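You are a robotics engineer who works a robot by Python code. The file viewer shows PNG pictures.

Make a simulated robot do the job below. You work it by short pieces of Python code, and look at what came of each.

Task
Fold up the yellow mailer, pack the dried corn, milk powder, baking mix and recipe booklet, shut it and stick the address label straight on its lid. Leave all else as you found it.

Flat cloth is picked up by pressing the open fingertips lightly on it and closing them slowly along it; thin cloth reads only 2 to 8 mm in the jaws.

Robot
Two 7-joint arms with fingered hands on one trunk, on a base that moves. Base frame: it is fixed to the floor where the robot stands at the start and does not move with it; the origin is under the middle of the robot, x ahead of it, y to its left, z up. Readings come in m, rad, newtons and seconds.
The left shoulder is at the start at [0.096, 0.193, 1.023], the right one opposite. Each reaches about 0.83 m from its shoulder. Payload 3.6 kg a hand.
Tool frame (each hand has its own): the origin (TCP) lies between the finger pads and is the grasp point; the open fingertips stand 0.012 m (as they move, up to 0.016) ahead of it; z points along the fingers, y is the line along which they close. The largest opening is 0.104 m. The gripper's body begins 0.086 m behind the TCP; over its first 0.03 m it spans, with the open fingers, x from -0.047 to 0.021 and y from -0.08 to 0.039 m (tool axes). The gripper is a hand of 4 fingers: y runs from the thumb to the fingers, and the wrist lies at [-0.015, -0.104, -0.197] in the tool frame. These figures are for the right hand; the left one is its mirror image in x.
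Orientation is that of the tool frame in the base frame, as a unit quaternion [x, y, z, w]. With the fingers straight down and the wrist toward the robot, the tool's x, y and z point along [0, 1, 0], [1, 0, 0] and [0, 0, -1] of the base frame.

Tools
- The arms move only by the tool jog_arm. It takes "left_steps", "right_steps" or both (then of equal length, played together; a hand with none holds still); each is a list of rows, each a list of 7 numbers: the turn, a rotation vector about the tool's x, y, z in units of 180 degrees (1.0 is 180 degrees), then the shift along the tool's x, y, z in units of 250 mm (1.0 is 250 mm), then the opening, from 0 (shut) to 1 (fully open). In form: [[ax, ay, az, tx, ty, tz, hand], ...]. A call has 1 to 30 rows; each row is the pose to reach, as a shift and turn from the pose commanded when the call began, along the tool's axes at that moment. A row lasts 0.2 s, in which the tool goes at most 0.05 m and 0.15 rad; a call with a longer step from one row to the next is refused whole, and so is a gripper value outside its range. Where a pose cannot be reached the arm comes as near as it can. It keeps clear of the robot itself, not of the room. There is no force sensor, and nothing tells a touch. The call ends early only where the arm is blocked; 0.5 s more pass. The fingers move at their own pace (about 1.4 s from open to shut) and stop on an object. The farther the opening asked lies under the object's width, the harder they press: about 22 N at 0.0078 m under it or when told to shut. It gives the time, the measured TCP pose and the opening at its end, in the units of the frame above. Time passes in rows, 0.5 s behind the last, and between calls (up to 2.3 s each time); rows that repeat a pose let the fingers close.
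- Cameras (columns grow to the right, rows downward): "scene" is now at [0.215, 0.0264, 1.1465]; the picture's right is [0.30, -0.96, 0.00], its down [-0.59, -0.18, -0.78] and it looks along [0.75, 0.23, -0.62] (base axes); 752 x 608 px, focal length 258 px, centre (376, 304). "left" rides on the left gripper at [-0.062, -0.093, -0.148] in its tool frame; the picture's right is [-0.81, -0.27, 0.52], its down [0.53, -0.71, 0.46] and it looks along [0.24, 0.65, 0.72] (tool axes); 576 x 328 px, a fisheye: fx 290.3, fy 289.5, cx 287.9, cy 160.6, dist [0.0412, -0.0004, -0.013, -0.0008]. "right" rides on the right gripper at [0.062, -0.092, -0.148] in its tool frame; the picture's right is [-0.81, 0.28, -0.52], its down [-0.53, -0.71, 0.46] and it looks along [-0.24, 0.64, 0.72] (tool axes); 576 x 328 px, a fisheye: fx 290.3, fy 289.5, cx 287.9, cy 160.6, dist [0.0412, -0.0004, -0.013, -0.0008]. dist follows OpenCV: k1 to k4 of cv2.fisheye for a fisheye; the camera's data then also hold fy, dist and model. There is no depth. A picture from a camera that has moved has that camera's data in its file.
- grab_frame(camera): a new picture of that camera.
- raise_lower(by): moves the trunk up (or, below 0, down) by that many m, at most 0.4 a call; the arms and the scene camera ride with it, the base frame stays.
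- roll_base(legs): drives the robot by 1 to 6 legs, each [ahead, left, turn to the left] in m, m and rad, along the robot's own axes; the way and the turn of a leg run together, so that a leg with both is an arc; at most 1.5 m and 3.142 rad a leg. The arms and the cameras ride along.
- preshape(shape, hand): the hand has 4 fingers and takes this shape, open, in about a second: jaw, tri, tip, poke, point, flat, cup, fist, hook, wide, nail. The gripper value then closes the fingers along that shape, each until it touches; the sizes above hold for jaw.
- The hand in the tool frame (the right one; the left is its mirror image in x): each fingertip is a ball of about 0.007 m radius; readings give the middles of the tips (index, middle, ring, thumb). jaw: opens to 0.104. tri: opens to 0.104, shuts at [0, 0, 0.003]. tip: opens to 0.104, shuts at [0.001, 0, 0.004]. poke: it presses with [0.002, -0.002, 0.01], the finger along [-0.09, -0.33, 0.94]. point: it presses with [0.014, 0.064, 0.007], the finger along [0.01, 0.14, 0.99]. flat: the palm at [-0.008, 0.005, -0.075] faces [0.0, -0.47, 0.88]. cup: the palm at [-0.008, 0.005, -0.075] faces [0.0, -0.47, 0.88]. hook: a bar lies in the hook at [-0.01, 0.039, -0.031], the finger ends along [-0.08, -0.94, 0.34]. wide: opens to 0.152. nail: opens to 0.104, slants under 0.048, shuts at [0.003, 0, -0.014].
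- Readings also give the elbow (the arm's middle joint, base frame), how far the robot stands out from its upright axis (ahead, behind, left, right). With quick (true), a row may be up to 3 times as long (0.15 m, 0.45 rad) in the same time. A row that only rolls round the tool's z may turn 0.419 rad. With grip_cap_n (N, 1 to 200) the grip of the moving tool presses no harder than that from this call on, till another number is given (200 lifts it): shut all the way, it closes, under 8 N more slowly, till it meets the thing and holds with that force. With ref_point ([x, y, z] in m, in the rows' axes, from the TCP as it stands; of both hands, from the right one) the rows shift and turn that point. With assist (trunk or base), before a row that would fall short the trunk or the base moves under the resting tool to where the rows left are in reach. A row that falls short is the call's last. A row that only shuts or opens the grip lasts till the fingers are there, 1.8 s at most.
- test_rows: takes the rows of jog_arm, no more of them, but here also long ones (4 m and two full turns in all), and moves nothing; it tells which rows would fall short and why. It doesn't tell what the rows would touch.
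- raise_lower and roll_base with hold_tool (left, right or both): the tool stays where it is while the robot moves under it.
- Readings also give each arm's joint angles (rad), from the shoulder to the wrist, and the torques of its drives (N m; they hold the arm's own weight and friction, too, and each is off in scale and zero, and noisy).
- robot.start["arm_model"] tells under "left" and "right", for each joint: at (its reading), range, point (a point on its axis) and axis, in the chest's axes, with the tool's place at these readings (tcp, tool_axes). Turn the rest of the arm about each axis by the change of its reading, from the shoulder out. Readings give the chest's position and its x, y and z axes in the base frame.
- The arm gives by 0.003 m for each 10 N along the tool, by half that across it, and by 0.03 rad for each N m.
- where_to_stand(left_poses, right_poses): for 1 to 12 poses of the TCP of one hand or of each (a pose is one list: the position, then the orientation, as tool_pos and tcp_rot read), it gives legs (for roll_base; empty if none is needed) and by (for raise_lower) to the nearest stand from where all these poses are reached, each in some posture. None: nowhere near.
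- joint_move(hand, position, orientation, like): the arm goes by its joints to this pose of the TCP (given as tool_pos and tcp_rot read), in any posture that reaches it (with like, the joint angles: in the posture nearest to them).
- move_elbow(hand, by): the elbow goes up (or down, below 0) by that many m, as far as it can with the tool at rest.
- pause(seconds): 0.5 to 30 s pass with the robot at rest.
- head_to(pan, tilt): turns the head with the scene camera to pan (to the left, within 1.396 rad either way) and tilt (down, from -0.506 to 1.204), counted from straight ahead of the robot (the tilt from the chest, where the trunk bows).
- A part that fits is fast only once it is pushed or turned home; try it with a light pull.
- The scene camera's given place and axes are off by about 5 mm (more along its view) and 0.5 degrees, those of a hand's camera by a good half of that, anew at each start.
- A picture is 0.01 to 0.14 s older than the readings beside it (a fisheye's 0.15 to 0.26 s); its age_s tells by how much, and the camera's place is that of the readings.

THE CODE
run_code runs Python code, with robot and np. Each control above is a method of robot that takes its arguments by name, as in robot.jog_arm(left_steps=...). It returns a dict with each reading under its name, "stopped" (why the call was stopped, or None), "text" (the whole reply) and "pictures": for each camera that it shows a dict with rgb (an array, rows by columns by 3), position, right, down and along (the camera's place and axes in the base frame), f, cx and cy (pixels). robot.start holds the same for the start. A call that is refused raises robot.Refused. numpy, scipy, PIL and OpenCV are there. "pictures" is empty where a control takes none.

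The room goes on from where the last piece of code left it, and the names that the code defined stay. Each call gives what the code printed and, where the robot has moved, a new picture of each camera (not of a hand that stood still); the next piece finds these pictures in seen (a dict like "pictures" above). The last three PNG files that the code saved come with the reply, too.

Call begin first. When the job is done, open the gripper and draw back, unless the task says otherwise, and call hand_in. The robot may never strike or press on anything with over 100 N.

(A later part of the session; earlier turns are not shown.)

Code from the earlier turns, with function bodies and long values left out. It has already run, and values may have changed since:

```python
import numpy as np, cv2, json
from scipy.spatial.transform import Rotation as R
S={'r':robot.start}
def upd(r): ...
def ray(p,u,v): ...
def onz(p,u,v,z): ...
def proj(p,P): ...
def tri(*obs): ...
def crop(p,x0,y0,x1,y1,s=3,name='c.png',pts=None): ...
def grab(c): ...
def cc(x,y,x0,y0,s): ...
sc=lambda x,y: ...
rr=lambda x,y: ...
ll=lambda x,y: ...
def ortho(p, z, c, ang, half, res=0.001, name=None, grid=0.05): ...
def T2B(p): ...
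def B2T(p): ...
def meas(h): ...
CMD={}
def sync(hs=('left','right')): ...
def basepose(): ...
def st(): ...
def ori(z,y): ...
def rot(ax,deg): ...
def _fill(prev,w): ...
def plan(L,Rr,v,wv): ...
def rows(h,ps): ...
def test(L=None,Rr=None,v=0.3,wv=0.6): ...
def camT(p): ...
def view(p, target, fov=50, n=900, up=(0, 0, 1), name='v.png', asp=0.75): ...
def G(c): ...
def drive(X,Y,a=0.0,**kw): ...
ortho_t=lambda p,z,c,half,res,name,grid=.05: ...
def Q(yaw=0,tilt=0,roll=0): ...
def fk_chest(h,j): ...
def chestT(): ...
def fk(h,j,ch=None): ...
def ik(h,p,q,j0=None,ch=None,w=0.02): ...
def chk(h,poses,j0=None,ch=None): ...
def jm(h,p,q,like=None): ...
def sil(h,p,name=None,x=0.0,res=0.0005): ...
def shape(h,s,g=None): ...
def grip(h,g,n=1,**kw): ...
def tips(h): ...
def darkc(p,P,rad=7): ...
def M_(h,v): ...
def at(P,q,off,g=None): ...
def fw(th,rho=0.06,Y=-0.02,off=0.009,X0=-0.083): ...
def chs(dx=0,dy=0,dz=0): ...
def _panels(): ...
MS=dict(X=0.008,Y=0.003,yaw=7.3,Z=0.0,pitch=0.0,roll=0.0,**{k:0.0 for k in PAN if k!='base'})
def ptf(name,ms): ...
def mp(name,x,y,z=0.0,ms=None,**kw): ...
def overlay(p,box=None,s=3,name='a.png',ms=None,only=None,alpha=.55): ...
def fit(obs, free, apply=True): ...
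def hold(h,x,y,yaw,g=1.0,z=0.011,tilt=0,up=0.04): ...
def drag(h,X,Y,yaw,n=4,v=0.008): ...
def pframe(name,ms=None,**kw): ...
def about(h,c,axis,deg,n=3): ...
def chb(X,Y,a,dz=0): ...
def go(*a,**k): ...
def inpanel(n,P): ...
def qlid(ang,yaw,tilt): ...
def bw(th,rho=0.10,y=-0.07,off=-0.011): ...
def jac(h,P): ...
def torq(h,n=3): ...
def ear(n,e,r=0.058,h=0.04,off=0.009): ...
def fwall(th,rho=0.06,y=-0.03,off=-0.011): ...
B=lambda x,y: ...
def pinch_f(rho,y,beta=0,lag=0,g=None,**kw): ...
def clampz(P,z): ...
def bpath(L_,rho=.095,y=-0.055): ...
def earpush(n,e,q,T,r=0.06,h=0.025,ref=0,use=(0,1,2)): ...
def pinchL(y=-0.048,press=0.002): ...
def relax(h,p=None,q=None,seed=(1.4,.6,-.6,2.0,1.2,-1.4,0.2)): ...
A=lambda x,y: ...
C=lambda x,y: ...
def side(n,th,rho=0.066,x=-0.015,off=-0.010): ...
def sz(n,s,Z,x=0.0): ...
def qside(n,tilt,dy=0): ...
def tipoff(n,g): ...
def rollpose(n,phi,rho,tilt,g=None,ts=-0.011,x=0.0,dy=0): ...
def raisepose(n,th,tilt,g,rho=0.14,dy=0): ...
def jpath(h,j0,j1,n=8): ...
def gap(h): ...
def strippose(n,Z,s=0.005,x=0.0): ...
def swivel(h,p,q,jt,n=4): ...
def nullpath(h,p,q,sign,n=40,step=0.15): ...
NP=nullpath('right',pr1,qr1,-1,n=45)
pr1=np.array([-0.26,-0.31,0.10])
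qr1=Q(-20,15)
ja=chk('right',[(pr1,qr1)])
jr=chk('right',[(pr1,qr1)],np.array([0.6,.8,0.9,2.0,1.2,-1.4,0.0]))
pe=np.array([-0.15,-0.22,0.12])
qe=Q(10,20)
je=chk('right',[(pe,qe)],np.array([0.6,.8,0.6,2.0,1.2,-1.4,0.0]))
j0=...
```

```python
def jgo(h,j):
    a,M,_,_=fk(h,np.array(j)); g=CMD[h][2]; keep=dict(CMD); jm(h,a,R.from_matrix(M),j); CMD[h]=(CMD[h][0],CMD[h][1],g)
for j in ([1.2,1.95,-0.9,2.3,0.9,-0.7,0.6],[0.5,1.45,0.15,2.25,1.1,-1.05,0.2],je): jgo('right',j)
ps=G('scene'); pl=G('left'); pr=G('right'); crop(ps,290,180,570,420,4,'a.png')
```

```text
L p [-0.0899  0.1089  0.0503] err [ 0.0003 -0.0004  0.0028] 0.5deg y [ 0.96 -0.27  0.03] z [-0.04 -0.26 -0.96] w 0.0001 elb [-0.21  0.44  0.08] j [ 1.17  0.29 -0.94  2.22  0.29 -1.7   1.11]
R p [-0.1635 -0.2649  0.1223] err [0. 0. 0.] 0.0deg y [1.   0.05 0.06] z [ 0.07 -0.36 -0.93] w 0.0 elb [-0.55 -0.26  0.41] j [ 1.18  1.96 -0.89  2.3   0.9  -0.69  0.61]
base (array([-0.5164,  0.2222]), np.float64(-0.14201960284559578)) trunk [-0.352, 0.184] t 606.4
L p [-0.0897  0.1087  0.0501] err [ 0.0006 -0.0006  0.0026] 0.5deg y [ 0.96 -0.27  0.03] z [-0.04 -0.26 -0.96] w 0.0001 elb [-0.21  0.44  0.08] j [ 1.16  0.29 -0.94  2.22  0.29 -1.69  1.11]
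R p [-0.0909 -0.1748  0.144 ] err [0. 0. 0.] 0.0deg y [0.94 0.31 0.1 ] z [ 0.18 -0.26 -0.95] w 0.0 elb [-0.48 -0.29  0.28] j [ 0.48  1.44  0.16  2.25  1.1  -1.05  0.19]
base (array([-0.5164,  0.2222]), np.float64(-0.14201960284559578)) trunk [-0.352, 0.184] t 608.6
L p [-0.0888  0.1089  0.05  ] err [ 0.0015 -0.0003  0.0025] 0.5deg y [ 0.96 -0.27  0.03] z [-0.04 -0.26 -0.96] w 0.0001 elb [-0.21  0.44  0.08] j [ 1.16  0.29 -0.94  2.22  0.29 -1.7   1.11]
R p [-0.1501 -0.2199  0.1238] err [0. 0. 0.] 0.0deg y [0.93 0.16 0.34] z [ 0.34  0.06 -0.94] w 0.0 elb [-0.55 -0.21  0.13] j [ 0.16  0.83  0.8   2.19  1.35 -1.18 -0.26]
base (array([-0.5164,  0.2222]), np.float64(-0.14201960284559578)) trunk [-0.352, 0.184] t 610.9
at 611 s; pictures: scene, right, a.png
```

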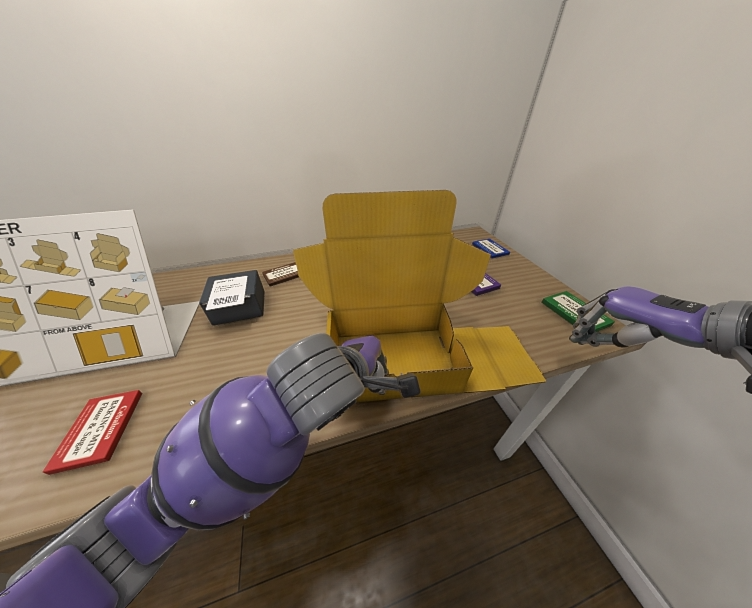

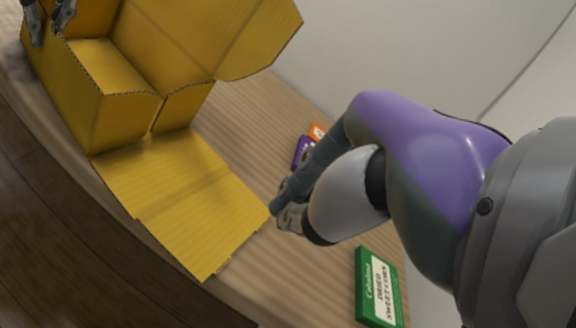

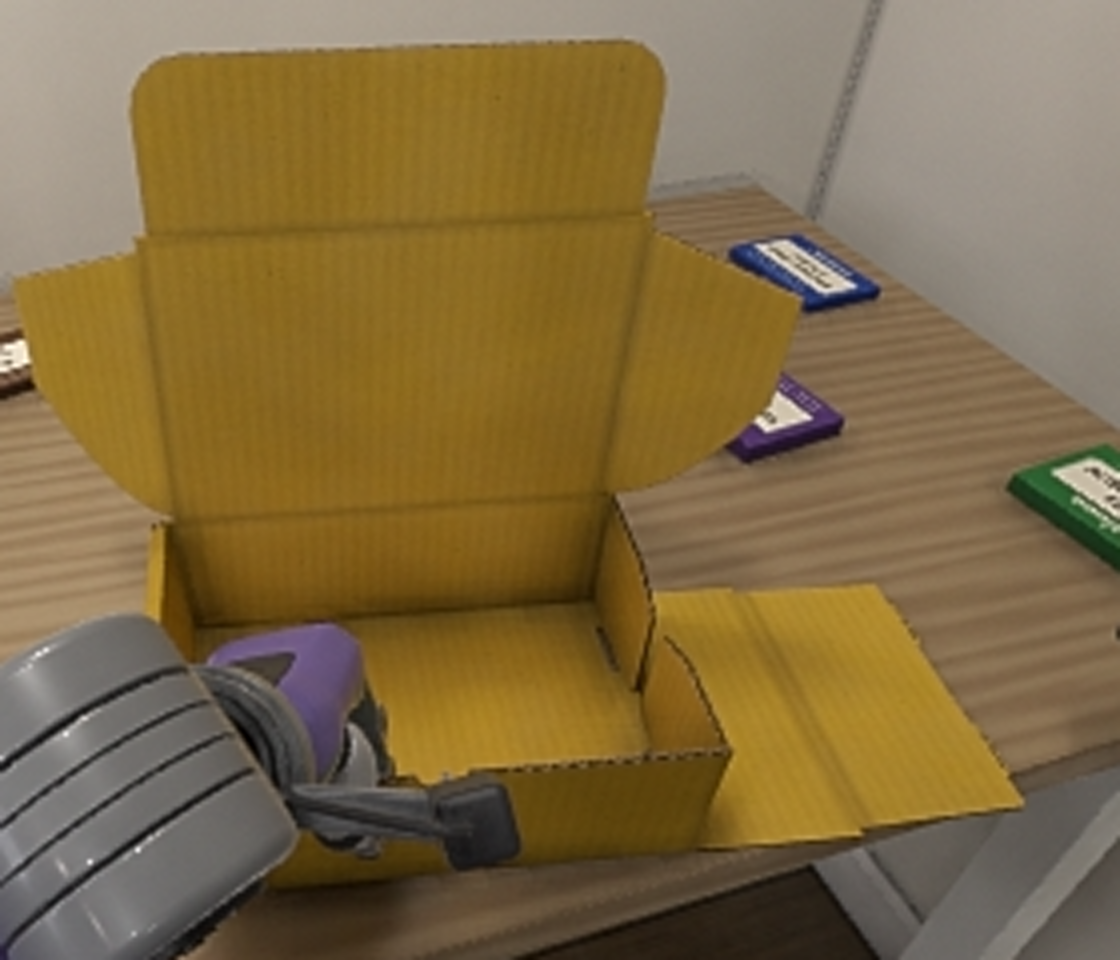

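```python
def fitR(ps,pts,x0=290,y0=180,s=4,free=('X','Y','yaw')):
    fit([(ps,*cc(u,v,x0,y0,s),*m) for u,v,*m in pts],list(free))
fitR(ps,[(700,848,'oR',-.082,-.125),(863,834,'oR',-.082,-.2065),(1024,805,'iR',-.075,-.2905),(877,585,'iR',.075,-.2905),(135,237,'lid',.3205,.1135),(653,212,'lid',.3205,-.1135),(729,748,'f',-.1595,-.122),(612,493,'b',.1590,-.122),(801,298,'dR',.289,-.187),(14,278,'dL',.289,.187)],free=['X','Y','yaw','f','lid','dR','dL'])
p,q,g=CMD['left']; go(L=[(p+[0,0,0.005],q)],v=0.004,show=False)
drag('left',-0.024,0.06,-17.5,n=4,v=0.006)
p,q,g=CMD['left']; go(L=[(p+[0,0,-0.006],q)],v=0.004)
ps=G('scene'); overlay(ps,(290,180,570,420),4,'a.png')
```

```text
{'X': -0.0163, 'Y': 0.057, 'yaw': -10.8337, 'f': 89.1392, 'lid': 0.5677, 'dR': 22.969, 'dL': -28.5599} res [-0.4  0.5  0.1 -0.1 -0.9 -0.  -1.8  0.7  0.8 -0.2 -0.5  0.   0.9 -0.4  0.4  0.9  1.3 -0.1 -0.4 -0.7]
L p [-0.0926  0.1212  0.0505] err [-0.0012  0.0008  0.004 ] 0.6deg y [ 0.93 -0.38  0.03] z [-0.07 -0.26 -0.96] w 0.0001 elb [-0.21  0.47  0.08] j [ 1.15  0.36 -0.9   2.25  0.39 -1.62  1.01]
R p [-0.1501 -0.2199  0.1242] err [-0.0001  0.0001  0.0004] 0.1deg y [0.93 0.16 0.34] z [ 0.33  0.06 -0.94] w 0.0 elb [-0.55 -0.21  0.13] j [ 0.16  0.83  0.8   2.18  1.35 -1.18 -0.26]
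base (array([-0.5165,  0.2223]), np.float64(-0.14201960284559578)) trunk [-0.352, 0.184] t 613.4
at 613 s; pictures: scene, left, a.png
```

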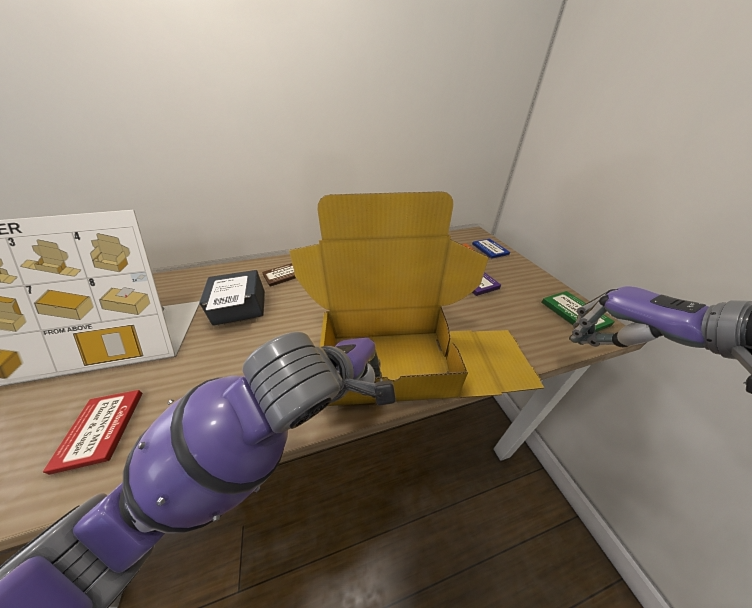

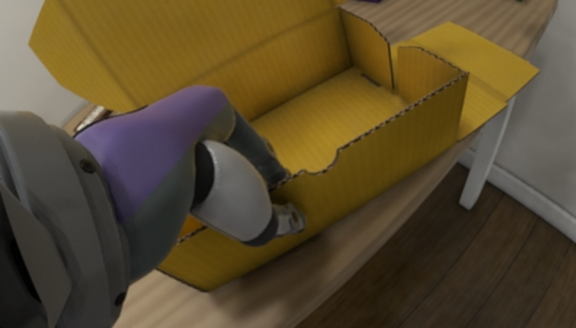

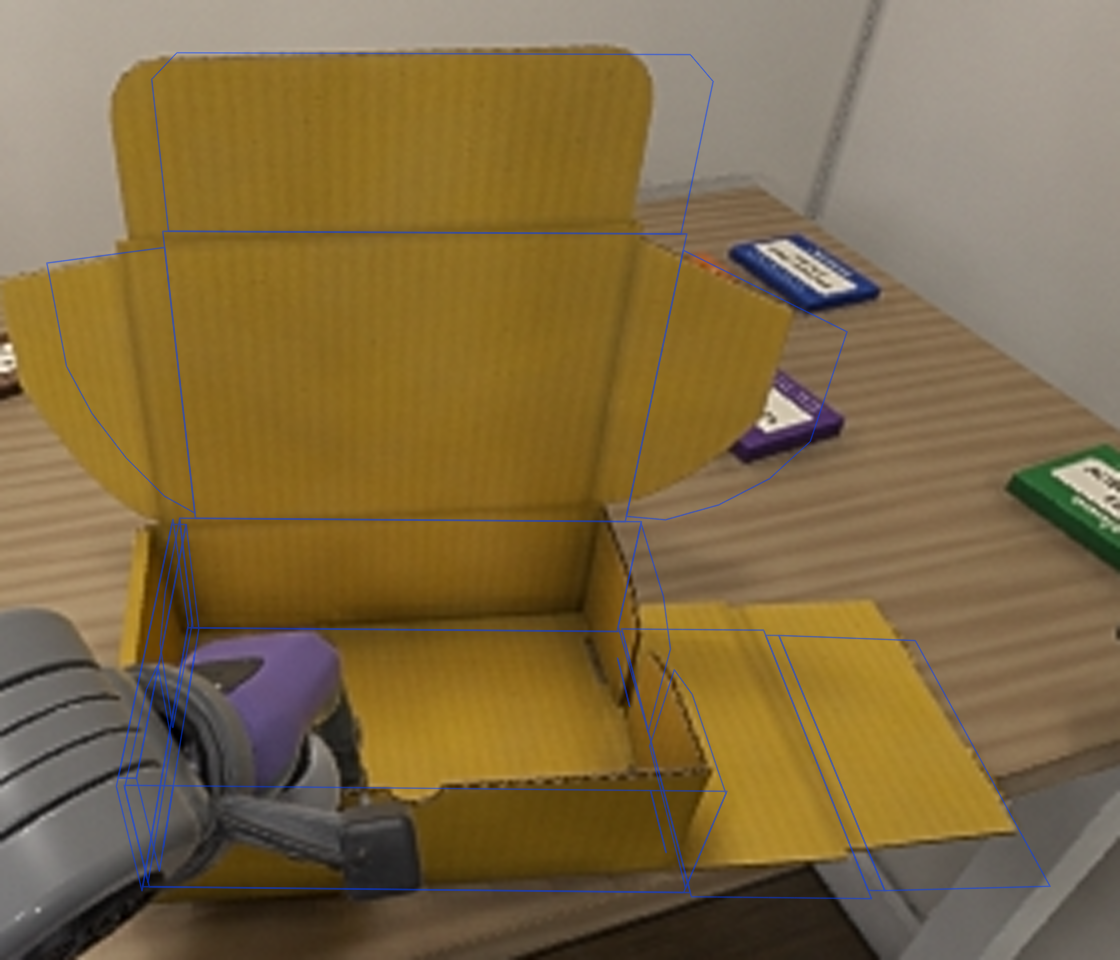

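```python
fitR(ps,[(686,865,'oR',-.082,-.125),(851,860,'oR',-.082,-.2065),(1016,832,'iR',-.075,-.2905),(874,601,'iR',.075,-.2905),(117,241,'lid',.3205,.1135),(641,219,'lid',.3205,-.1135),(711,771,'f',-.1595,-.122),(606,503,'b',.1590,-.122),(793,311,'dR',.289,-.187)],free=['X','Y','yaw','lid','dR'])
qd=rot('z',MS['yaw'])*Q(0,65); IDX=np.array([0.006,0.007,0.004])
def dpush(a): return at(mp('dR',0.262,-0.168,0.009,dR=a),qd,IDX,0.0)
a0=dpush(40); a0=(a0[0]+rot('z',MS['yaw']).apply([-0.02,0,0]),qd,0.0)
chk('right',[a0,dpush(23),dpush(-30)])
go(Rr=[a0],v=0.03,show=False)
go(Rr=[dpush(a) for a in (25,10,-5,-20,-32)],v=0.008)
ps=G('scene'); overlay(ps,(290,180,570,420),4,'a.png',ms=dict(MS,dR=-32))
```

```text
{'X': -0.0209, 'Y': 0.0676, 'yaw': -12.1217, 'lid': -0.3491, 'dR': 26.0653} res [-1.   1.3  0.1 -0.7 -0.4 -0.3 -1.6  0.9  1.1 -0.5 -0.4  0.2  0.9 -1.  -0.3  1.4  1.   0.1]
r [-0.032 -0.089  0.182] e 0.0000 0.0 j [ 0.46 -0.17  0.3   2.41  0.51 -0.58 -0.53] marg 0.10 elb [-0.46  0.07  0.01] wr [-0.25 -0.06  0.17]
r [-0.003 -0.106  0.181] e 0.0000 0.0 j [ 0.56 -0.13  0.32  2.3   0.52 -0.58 -0.52] marg 0.21 elb [-0.43  0.05  0.01] wr [-0.22 -0.07  0.17]
r [ 0.044 -0.121  0.178] e 0.0000 0.0 j [ 0.7  -0.09  0.31  2.12  0.51 -0.54 -0.54] marg 0.31 elb [-0.39  0.03  0.01] wr [-0.18 -0.09  0.17]
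L p [-0.0906  0.1204  0.0503] err [ 0.0007 -0.0001  0.0038] 0.6deg y [ 0.93 -0.37  0.04] z [-0.06 -0.25 -0.96] w 0.0001 elb [-0.21  0.47  0.08] j [ 1.15  0.36 -0.9   2.25  0.39 -1.62  1.02]
R p [ 0.0458 -0.1209  0.1781] err [-0.      0.0002 -0.0002] 0.3deg y [ 0.41 -0.09  0.91] z [ 0.89 -0.19 -0.42] w 0.0 elb [-0.41 -0.02  0.01] j [ 0.65  0.11  0.18  2.12  0.22 -0.45 -0.08]
base (array([-0.5164,  0.2222]), np.float64(-0.14201960284559578)) trunk [-0.352, 0.184] t 619.1
at 619 s; pictures: scene, right, a.png
```

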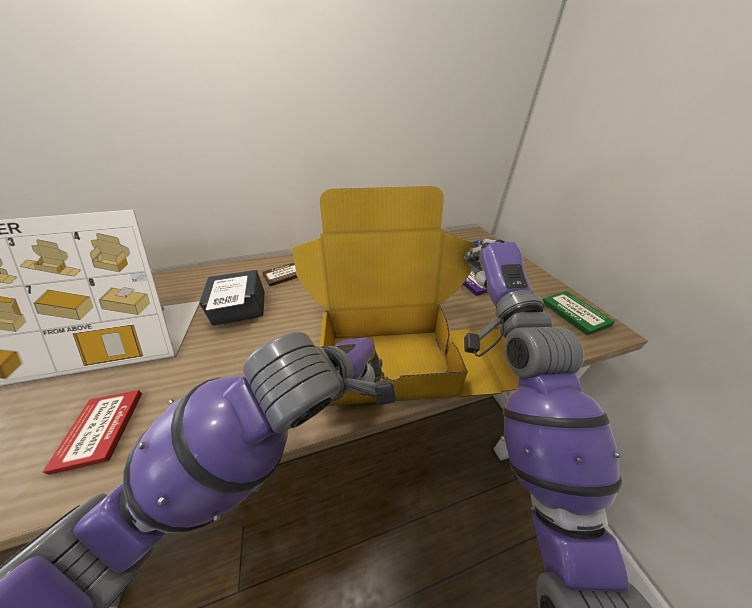

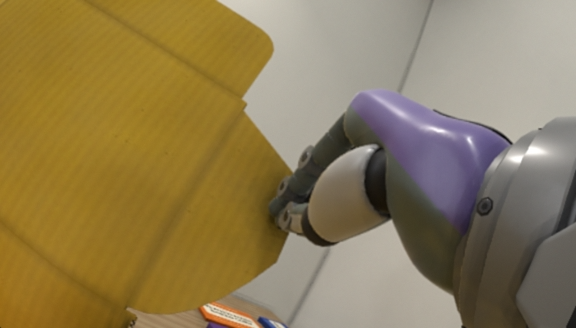

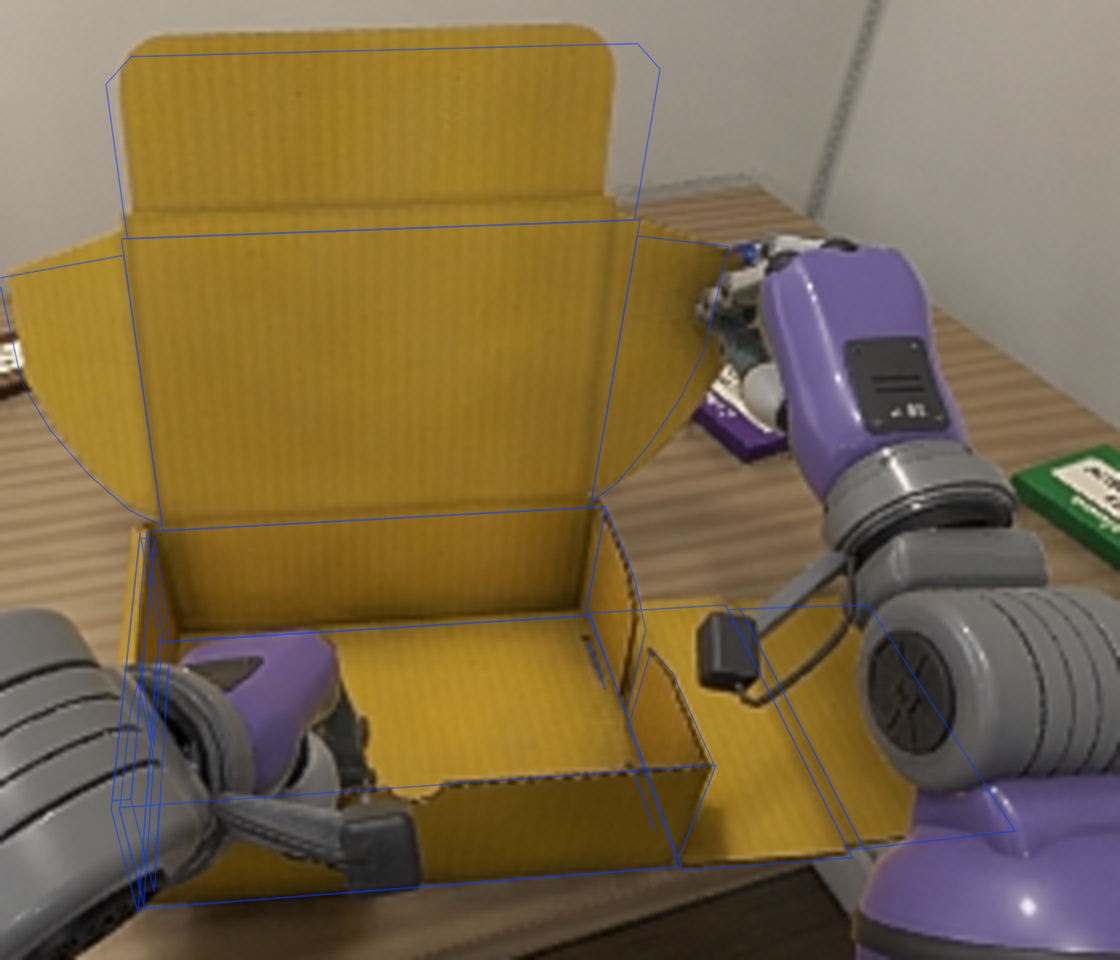

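```python
p,q,g=CMD['right']; bx=pframe('base')[:,0]; by=pframe('base')[:,1]
go(Rr=[(p+bx*0.028+by*0.008+[0,0,-0.004],q)],v=0.008,show=False); upd(robot.pause(seconds=2))
go(Rr=[(p-bx*0.07,q)],v=0.025,show=False)
go(Rr=[(np.array([-0.19,-0.24,0.13]),Q(10,45))],v=0.03)
ps=G('scene'); pl=G('left'); pr=G('right'); crop(ps,290,180,570,420,4,'a.png')
```

```text
L p [-0.0916  0.1201  0.0494] err [-0.0003 -0.0004  0.0029] 0.4deg y [ 0.92 -0.38  0.03] z [-0.07 -0.25 -0.96] w 0.0001 elb [-0.21  0.46  0.08] j [ 1.16  0.36 -0.91  2.25  0.39 -1.62  1.02]
R p [-0.1894 -0.2394  0.1291] err [ 0.0006  0.0006 -0.0009] 0.3deg y [0.69 0.12 0.71] z [ 0.7   0.13 -0.7 ] w 0.0 elb [-0.64 -0.23  0.33] j [-1.18  1.02  1.2   2.11  0.62  0.44  0.66]
base (array([-0.5164,  0.2222]), np.float64(-0.14201960284559578)) trunk [-0.352, 0.184] t 625.9
at 626 s; pictures: scene, right, a.png
```

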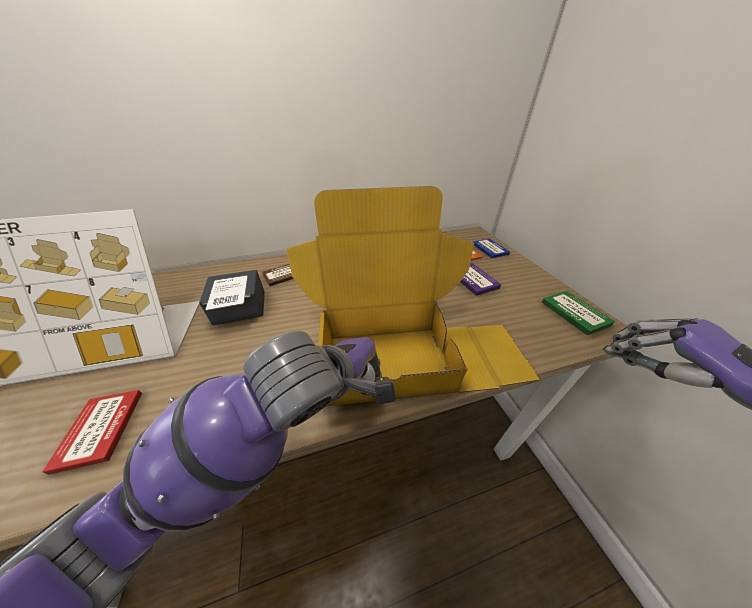

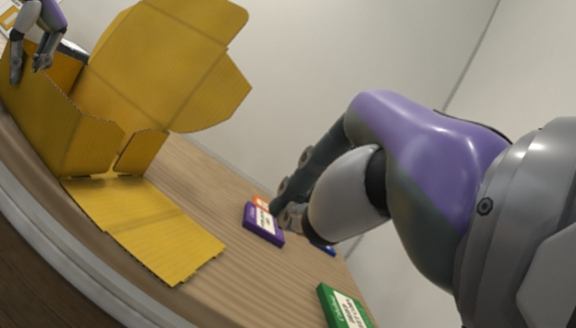

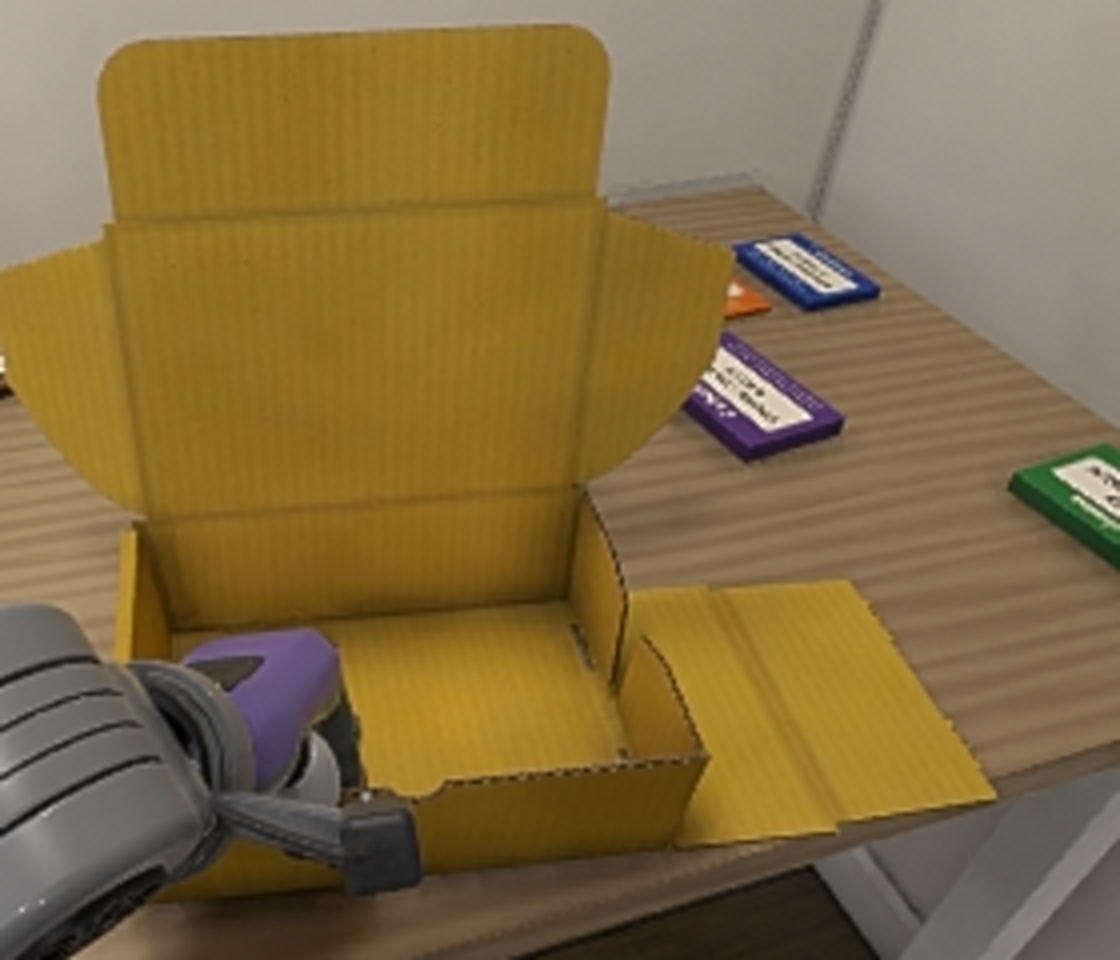

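```python
fitR(ps,[(676,847,'oR',-.082,-.125),(838,833,'oR',-.082,-.2065),(996,797,'iR',-.075,-.2905),(850,579,'iR',.075,-.2905),(104,226,'lid',.3205,.1135),(607,197,'lid',.3205,-.1135),(707,756,'f',-.1595,-.122),(585,484,'b',.1590,-.122),(736,251,'dR',.289,-.187)],free=['X','Y','yaw','b','lid','dR'])
p,q,g=CMD['left']; go(L=[(p+[0,0,0.006],q)],v=0.004,show=False)
p,q,g=CMD['left']; go(L=[(p+[-0.028,0,0],q)],v=0.005,show=False); MS['X']-=0.028
p,q,g=CMD['left']; go(L=[(p+[0,0,-0.006],q)],v=0.004)
ps=G('scene'); overlay(ps,(290,180,570,420),4,'a.png')
```

```text
{'X': -0.0163, 'Y': 0.0697, 'yaw': -9.6434, 'b': 79.009, 'lid': 5.805, 'dR': -5.3346} res [ 0.1  1.   0.6 -0.3 -0.1  0.7 -1.3  1.4  0.7 -0.  -0.2  0.4  0.3 -2.1 -0.8  0.6  0.3 -0.4]
L p [-0.1197  0.1201  0.0485] err [-0.0004 -0.0003  0.002 ] 0.4deg y [ 0.93 -0.37  0.03] z [-0.07 -0.25 -0.96] w 0.0001 elb [-0.22  0.46  0.07] j [ 1.13  0.35 -0.94  2.33  0.34 -1.68  1.06]
R p [-0.1893 -0.2395  0.129 ] err [ 0.0007  0.0005 -0.001 ] 0.1deg y [0.7  0.12 0.71] z [ 0.7   0.12 -0.71] w 0.0 elb [-0.64 -0.23  0.33] j [-1.18  1.01  1.2   2.12  0.62  0.44  0.66]
base (array([-0.5164,  0.2222]), np.float64(-0.14201960284559578)) trunk [-0.352, 0.184] t 629.2
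at 629 s; pictures: scene, left, a.png
```

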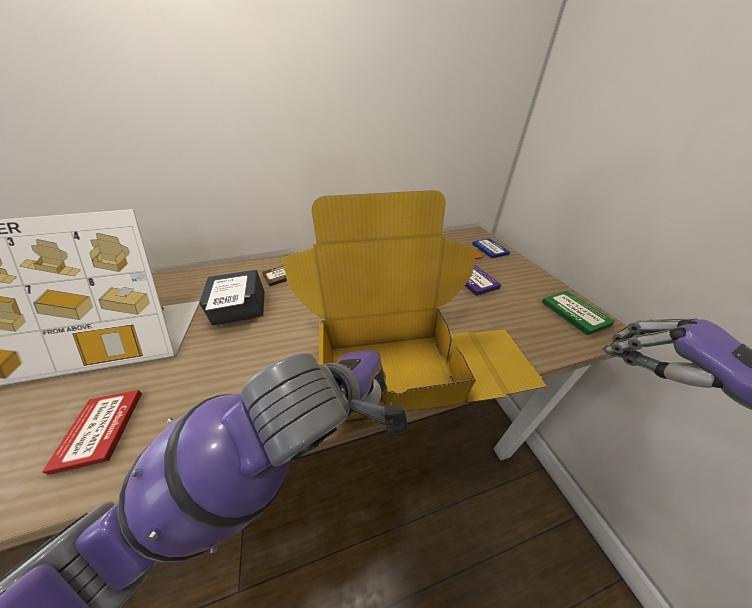

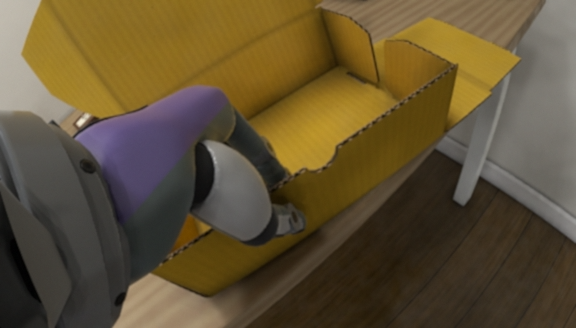

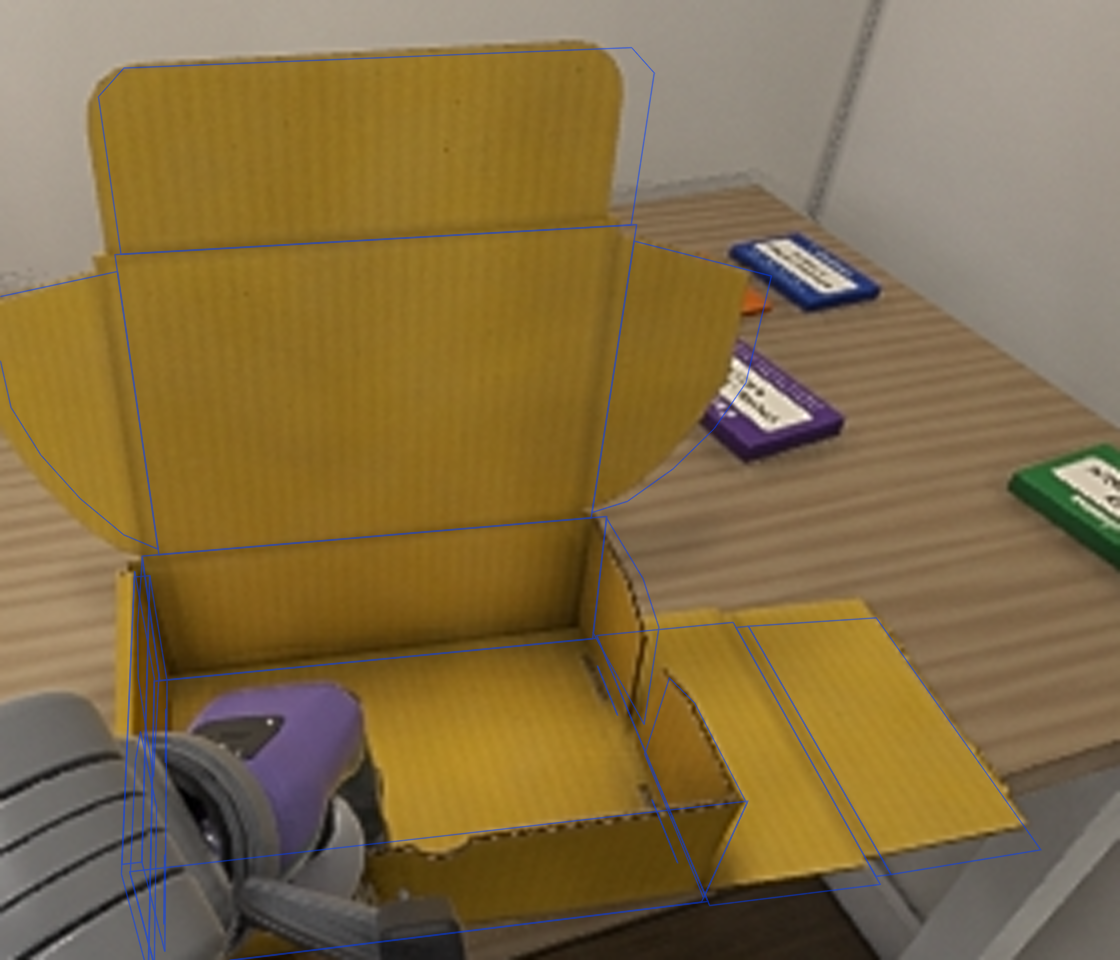

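```python
pl=G('left'); pr=G('right')
crop(ps,305,300,385,400,10,'a.png'); crop(pl,300,0,540,170,5,'b.png'); crop(pr,0,0,260,300,4,'c.png')
```

```text
at 629 s; pictures: a.png, b.png, c.png
```

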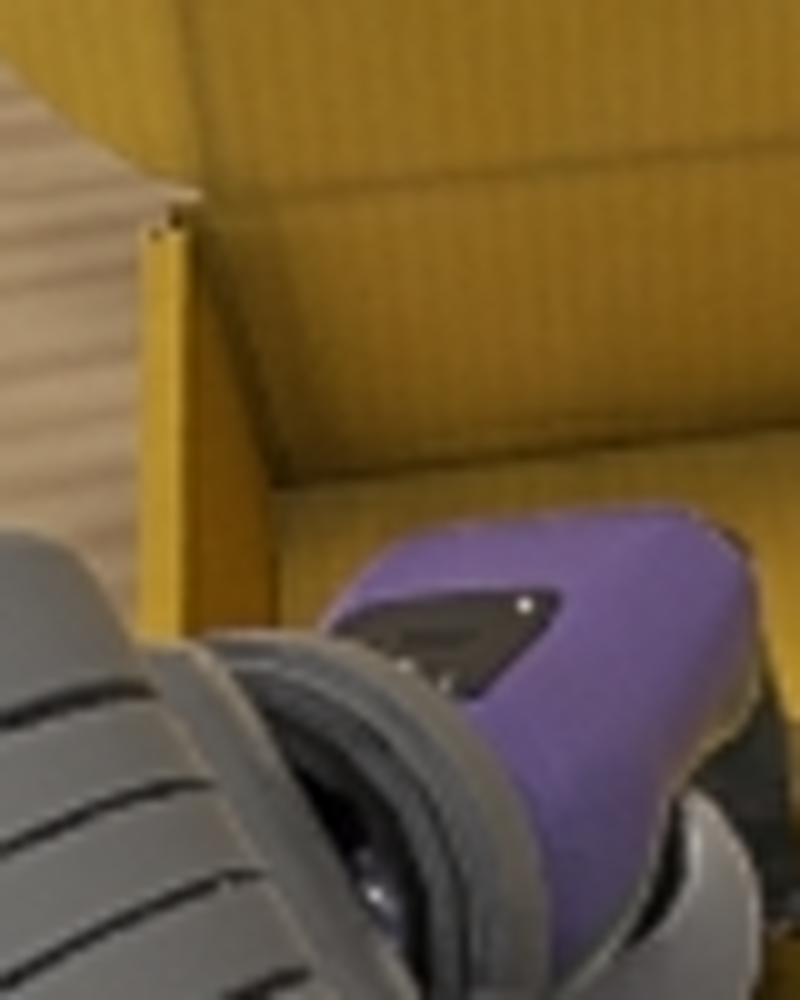

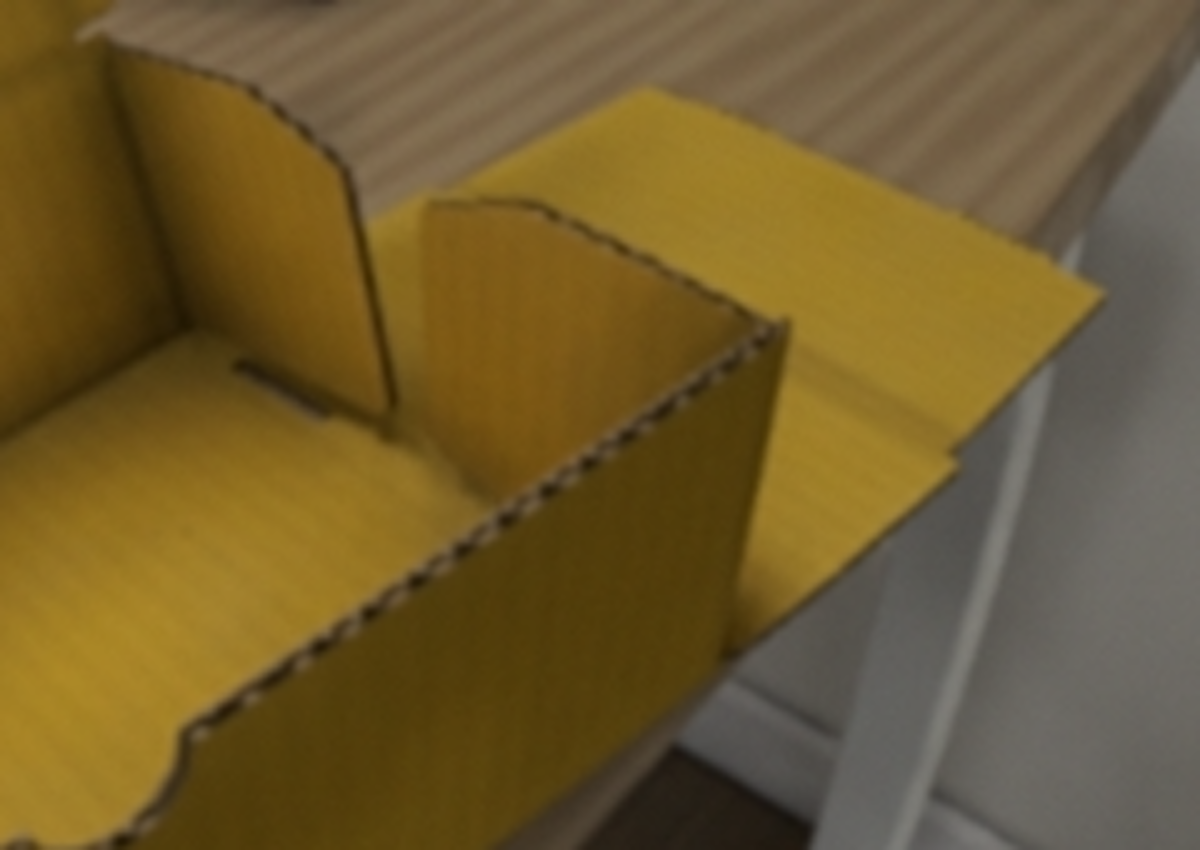

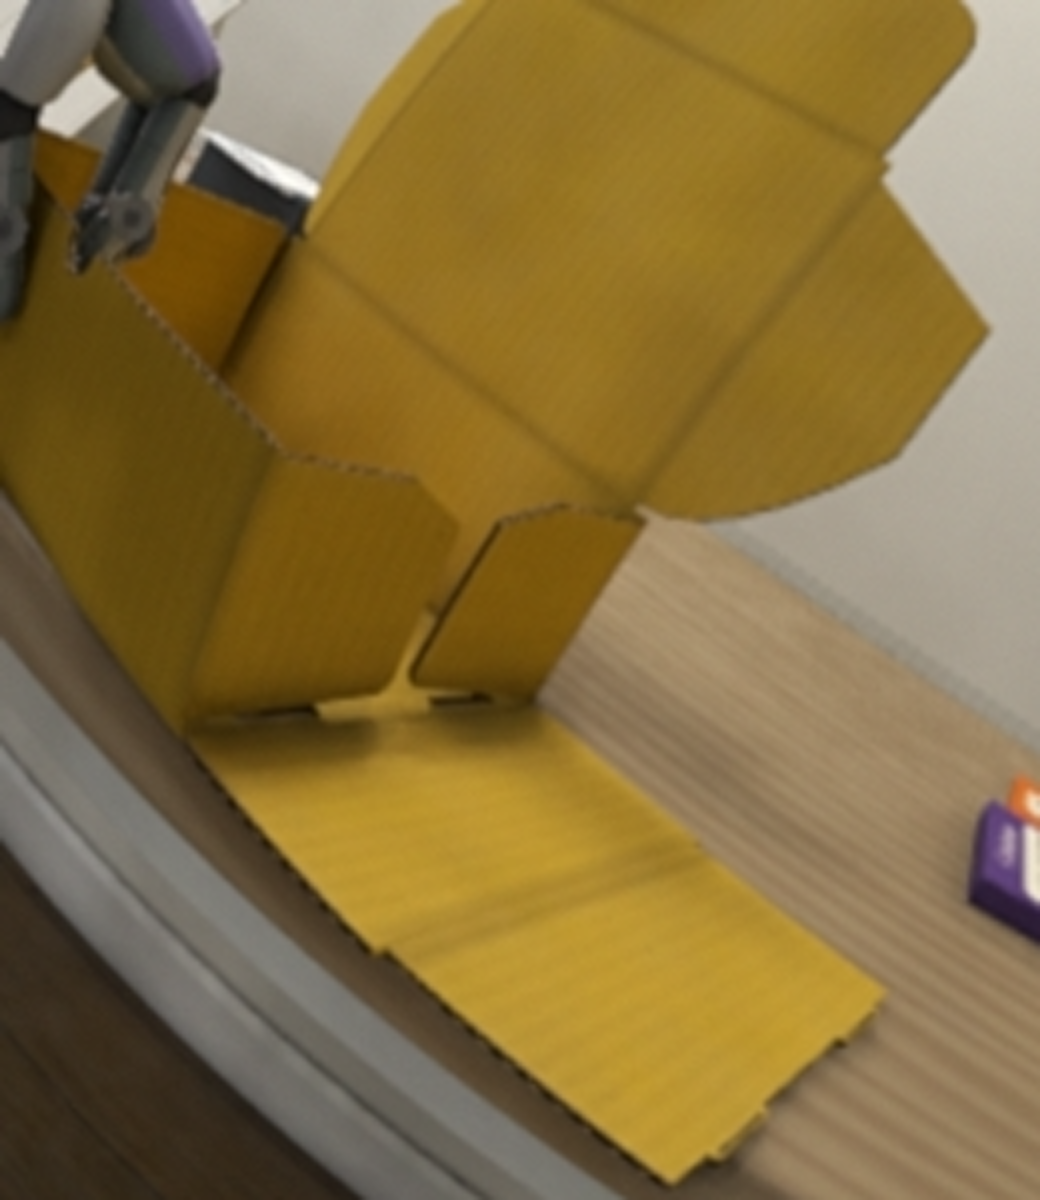

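```python
def ob(p,x0,y0,s,pts): return [(p,*cc(u,v,x0,y0,s),*m) for u,v,*m in pts]
o1=ob(pr,0,0,4,[(283,452,'f',-.1595,-.122),(188,735,'oR',-.082,-.125),(645,520,'b',.159,-.122),(538,698,'oR',.082,-.125),(458,525,'efR',-.143,-.199),(500,522,'ebR',.143,-.199),(374,955,'oR',-.082,-.2065),(670,1185,'iR',-.075,-.2905),(886,993,'iR',.075,-.2905),(890,166,'lid',.319,-.1135),(990,330,'dR',.288,-.187)])
o2=ob(pl,300,0,5,[(787,320,'f',-.1595,-.122),(727,665,'oR',-.082,-.125),(105,40,'b',.159,-.122),(428,203,'efR',-.143,-.199),(345,168,'ebR',.143,-.199),(960,468,'oR',-.082,-.2065),(1106,293,'iR',-.075,-.2905),(650,86,'iR',.075,-.2905)])
o3=ob(ps,290,180,4,[(865,868,'oR',-.082,-.2065),(1026,823,'iR',-.075,-.2905),(862,599,'iR',.075,-.2905),(742,803,'f',-.1595,-.122),(94,257,'lid',.319,.1135),(620,218,'lid',.319,-.1135)])
fit(o1+o2+o3,['X','Y','yaw','f','b','lid','dR','efR','ebR'])
overlay(pr,(0,0,260,300),3,'c.png'); overlay(pl,None,2,'b.png')
```

```text
{'X': -0.036, 'Y': 0.0729, 'yaw': -8.6304, 'f': 85.8307, 'b': 84.2604, 'lid': -1.9343, 'dR': -6.6855, 'efR': 90.6081, 'ebR': 92.2357} res [-0.5 -1.1 -1.6 -0.8 -1.5  0.  -0.8  1.5 -0.  -2.1 -2.  -2.3  0.1 -2.5 -1.4 -1.9 -1.7 -1.  -1.7 -0.8  0.2 -0.   1.  -4.2  2.5 -3.2  2.5 -2.6 -0.4
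 -3.   1.2 -2.5  2.3 -3.1  1.2 -0.5  0.8  0.1 -1.  -1.4 -2.2  0.8 -1.7  0.9 -2.1 -2.5  1.5 -1.2 -1.3  0.2]
at 629 s; pictures: c.png, b.png
```

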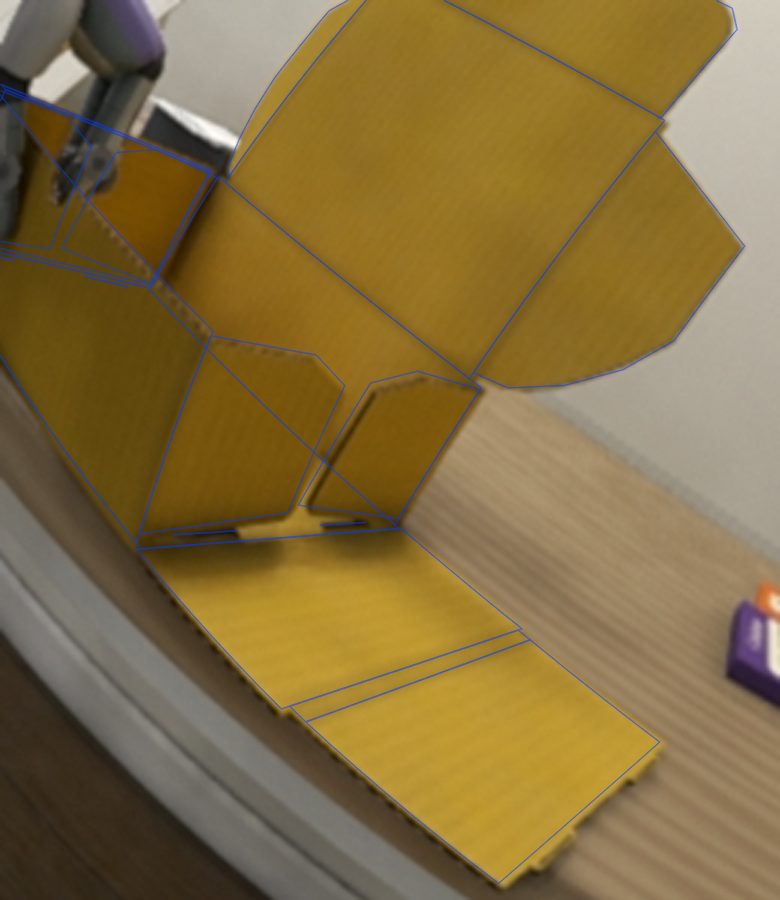

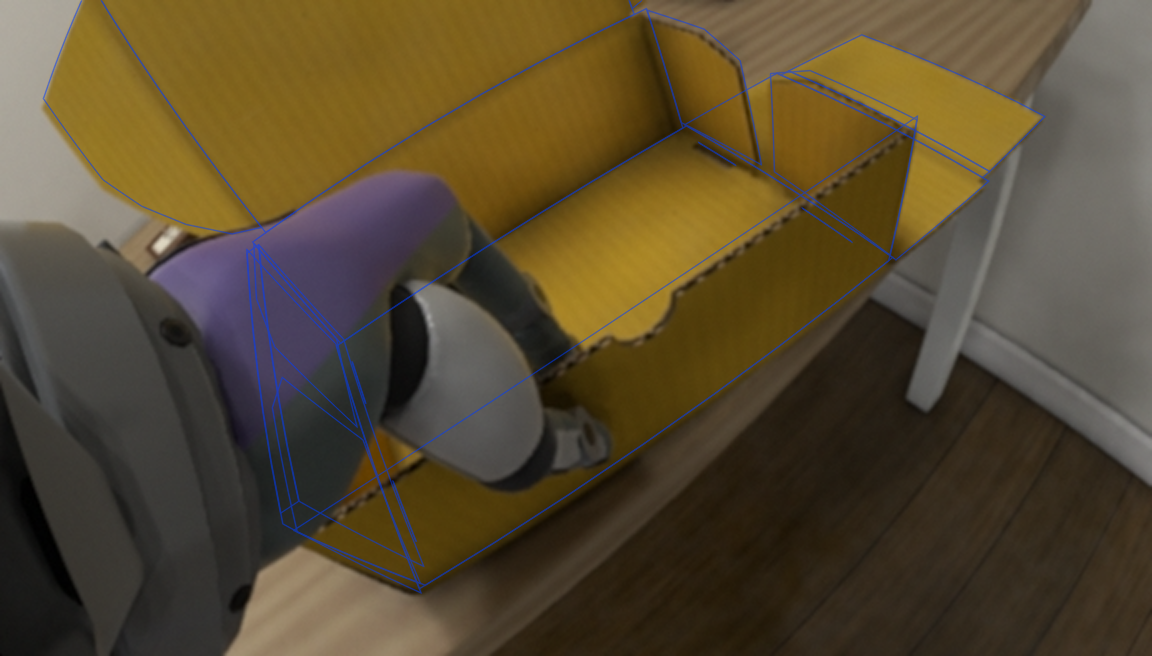

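```python
keep=dict(CMD)
drive(-0.545,0.165,np.radians(0),hold_tool='both')
for h in keep: CMD[h]=(meas(h)[0],keep[h][1],keep[h][2])
print(keep['left'][0],CMD['left'][0])
def thumboff(g): return np.array([0,-0.008-0.052*g,0.0025])
def liftpose(th,x=-0.062,g=0.7,rho=0.145,tilt=70,k=0.5):
    q=rot('z',MS['yaw'])*rot('x',-th*k)*Q(8,tilt)
    return at(side('R',th,rho,x,-0.009),q,thumboff(g),g)
W=[liftpose(-8,-0.11),liftpose(-8),liftpose(10),liftpose(30,-0.055),liftpose(60,-0.055),liftpose(87,-0.055)]
chk('right',W); print(); chk('right',W,np.array([0.3,.3,0.3,1.8,0.5,-0.5,0]))
```

```text
L p [-0.1197  0.1199  0.0482] err [0. 0. 0.] 0.0deg y [ 0.93 -0.38  0.03] z [-0.07 -0.25 -0.97] w 0.0001 elb [-0.28  0.46  0.09] j [ 1.16  0.39 -0.9   2.24  0.5  -1.56  0.91]
R p [-0.1885 -0.242   0.1286] err [0. 0. 0.] 0.0deg y [0.69 0.13 0.71] z [ 0.7   0.13 -0.7 ] w 0.0 elb [-0.66 -0.27  0.31] j [-1.05  0.82  1.09  2.28  0.66  0.3   0.54]
base (array([-0.5421,  0.1684]), np.float64(-1.9602845595767526e-05)) trunk [-0.352, 0.184] t 632.6
[-0.1193  0.1205  0.0465] [-0.1197  0.1199  0.0482]
r [-0.173 -0.178  0.016] e 0.0000 0.0 j [-0.26  0.38  0.29  1.97  0.38  0.64  0.19] marg 0.54 elb [-0.65 -0.15  0.1 ] wr [-0.39 -0.19 -0.02]
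r [-0.125 -0.185  0.016] e 0.0000 0.0 j [-0.11  0.41  0.26  1.91  0.39  0.56  0.19] marg 0.61 elb [-0.62 -0.16  0.08] wr [-0.35 -0.2  -0.02]
r [-0.124 -0.181  0.061] e 0.0000 0.0 j [-0.17  0.43  0.35  2.09  0.35  0.39  0.12] marg 0.42 elb [-0.63 -0.16  0.09] wr [-0.35 -0.2   0.03]
r [-0.114 -0.16   0.108] e 0.0000 0.0 j [-0.16  0.44  0.39  2.28  0.29  0.17  0.04] marg 0.23 elb [-0.63 -0.17  0.09] wr [-0.34 -0.18  0.09]
r [-0.105 -0.101  0.16 ] e 0.0056 1.6 j [-0.06  0.44  0.31  2.5   0.18 -0.14 -0.15] marg 0.01 elb [-0.6  -0.17  0.07] wr [-0.32 -0.13  0.15]
r [-0.094 -0.031  0.176] e 0.0257 6.6 j [ 0.12  0.31  0.04  2.5   0.12 -0.25 -0.57] marg 0.01 elb [-0.56 -0.12  0.04] wr [-0.3  -0.06  0.14]

r [-0.173 -0.178  0.016] e 0.0000 0.0 j [-0.26  0.36  0.3   1.97  0.35  0.64  0.21] marg 0.54 elb [-0.65 -0.14  0.1 ] wr [-0.39 -0.19 -0.02]
r [-0.125 -0.185  0.016] e 0.0000 0.0 j [-0.11  0.4   0.27  1.91  0.36  0.55  0.21] marg 0.61 elb [-0.62 -0.15  0.08] wr [-0.35 -0.2  -0.02]
r [-0.124 -0.181  0.061] e 0.0000 0.0 j [-0.16  0.42  0.35  2.09  0.32  0.39  0.14] marg 0.42 elb [-0.63 -0.16  0.09] wr [-0.35 -0.2   0.03]
r [-0.114 -0.16   0.108] e 0.0000 0.0 j [-0.16  0.43  0.4   2.28  0.26  0.17  0.07] marg 0.23 elb [-0.63 -0.17  0.09] wr [-0.34 -0.18  0.09]
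r [-0.105 -0.101  0.16 ] e 0.0056 1.6 j [-0.06  0.45  0.31  2.5   0.15 -0.14 -0.12] marg 0.01 elb [-0.6  -0.17  0.07] wr [-0.32 -0.13  0.15]
r [-0.094 -0.031  0.176] e 0.0257 6.6 j [ 0.12  0.31  0.04  2.5   0.1  -0.25 -0.54] marg 0.01 elb [-0.56 -0.12  0.04] wr [-0.3  -0.06  0.14]
at 633 s; pictures: scene
```

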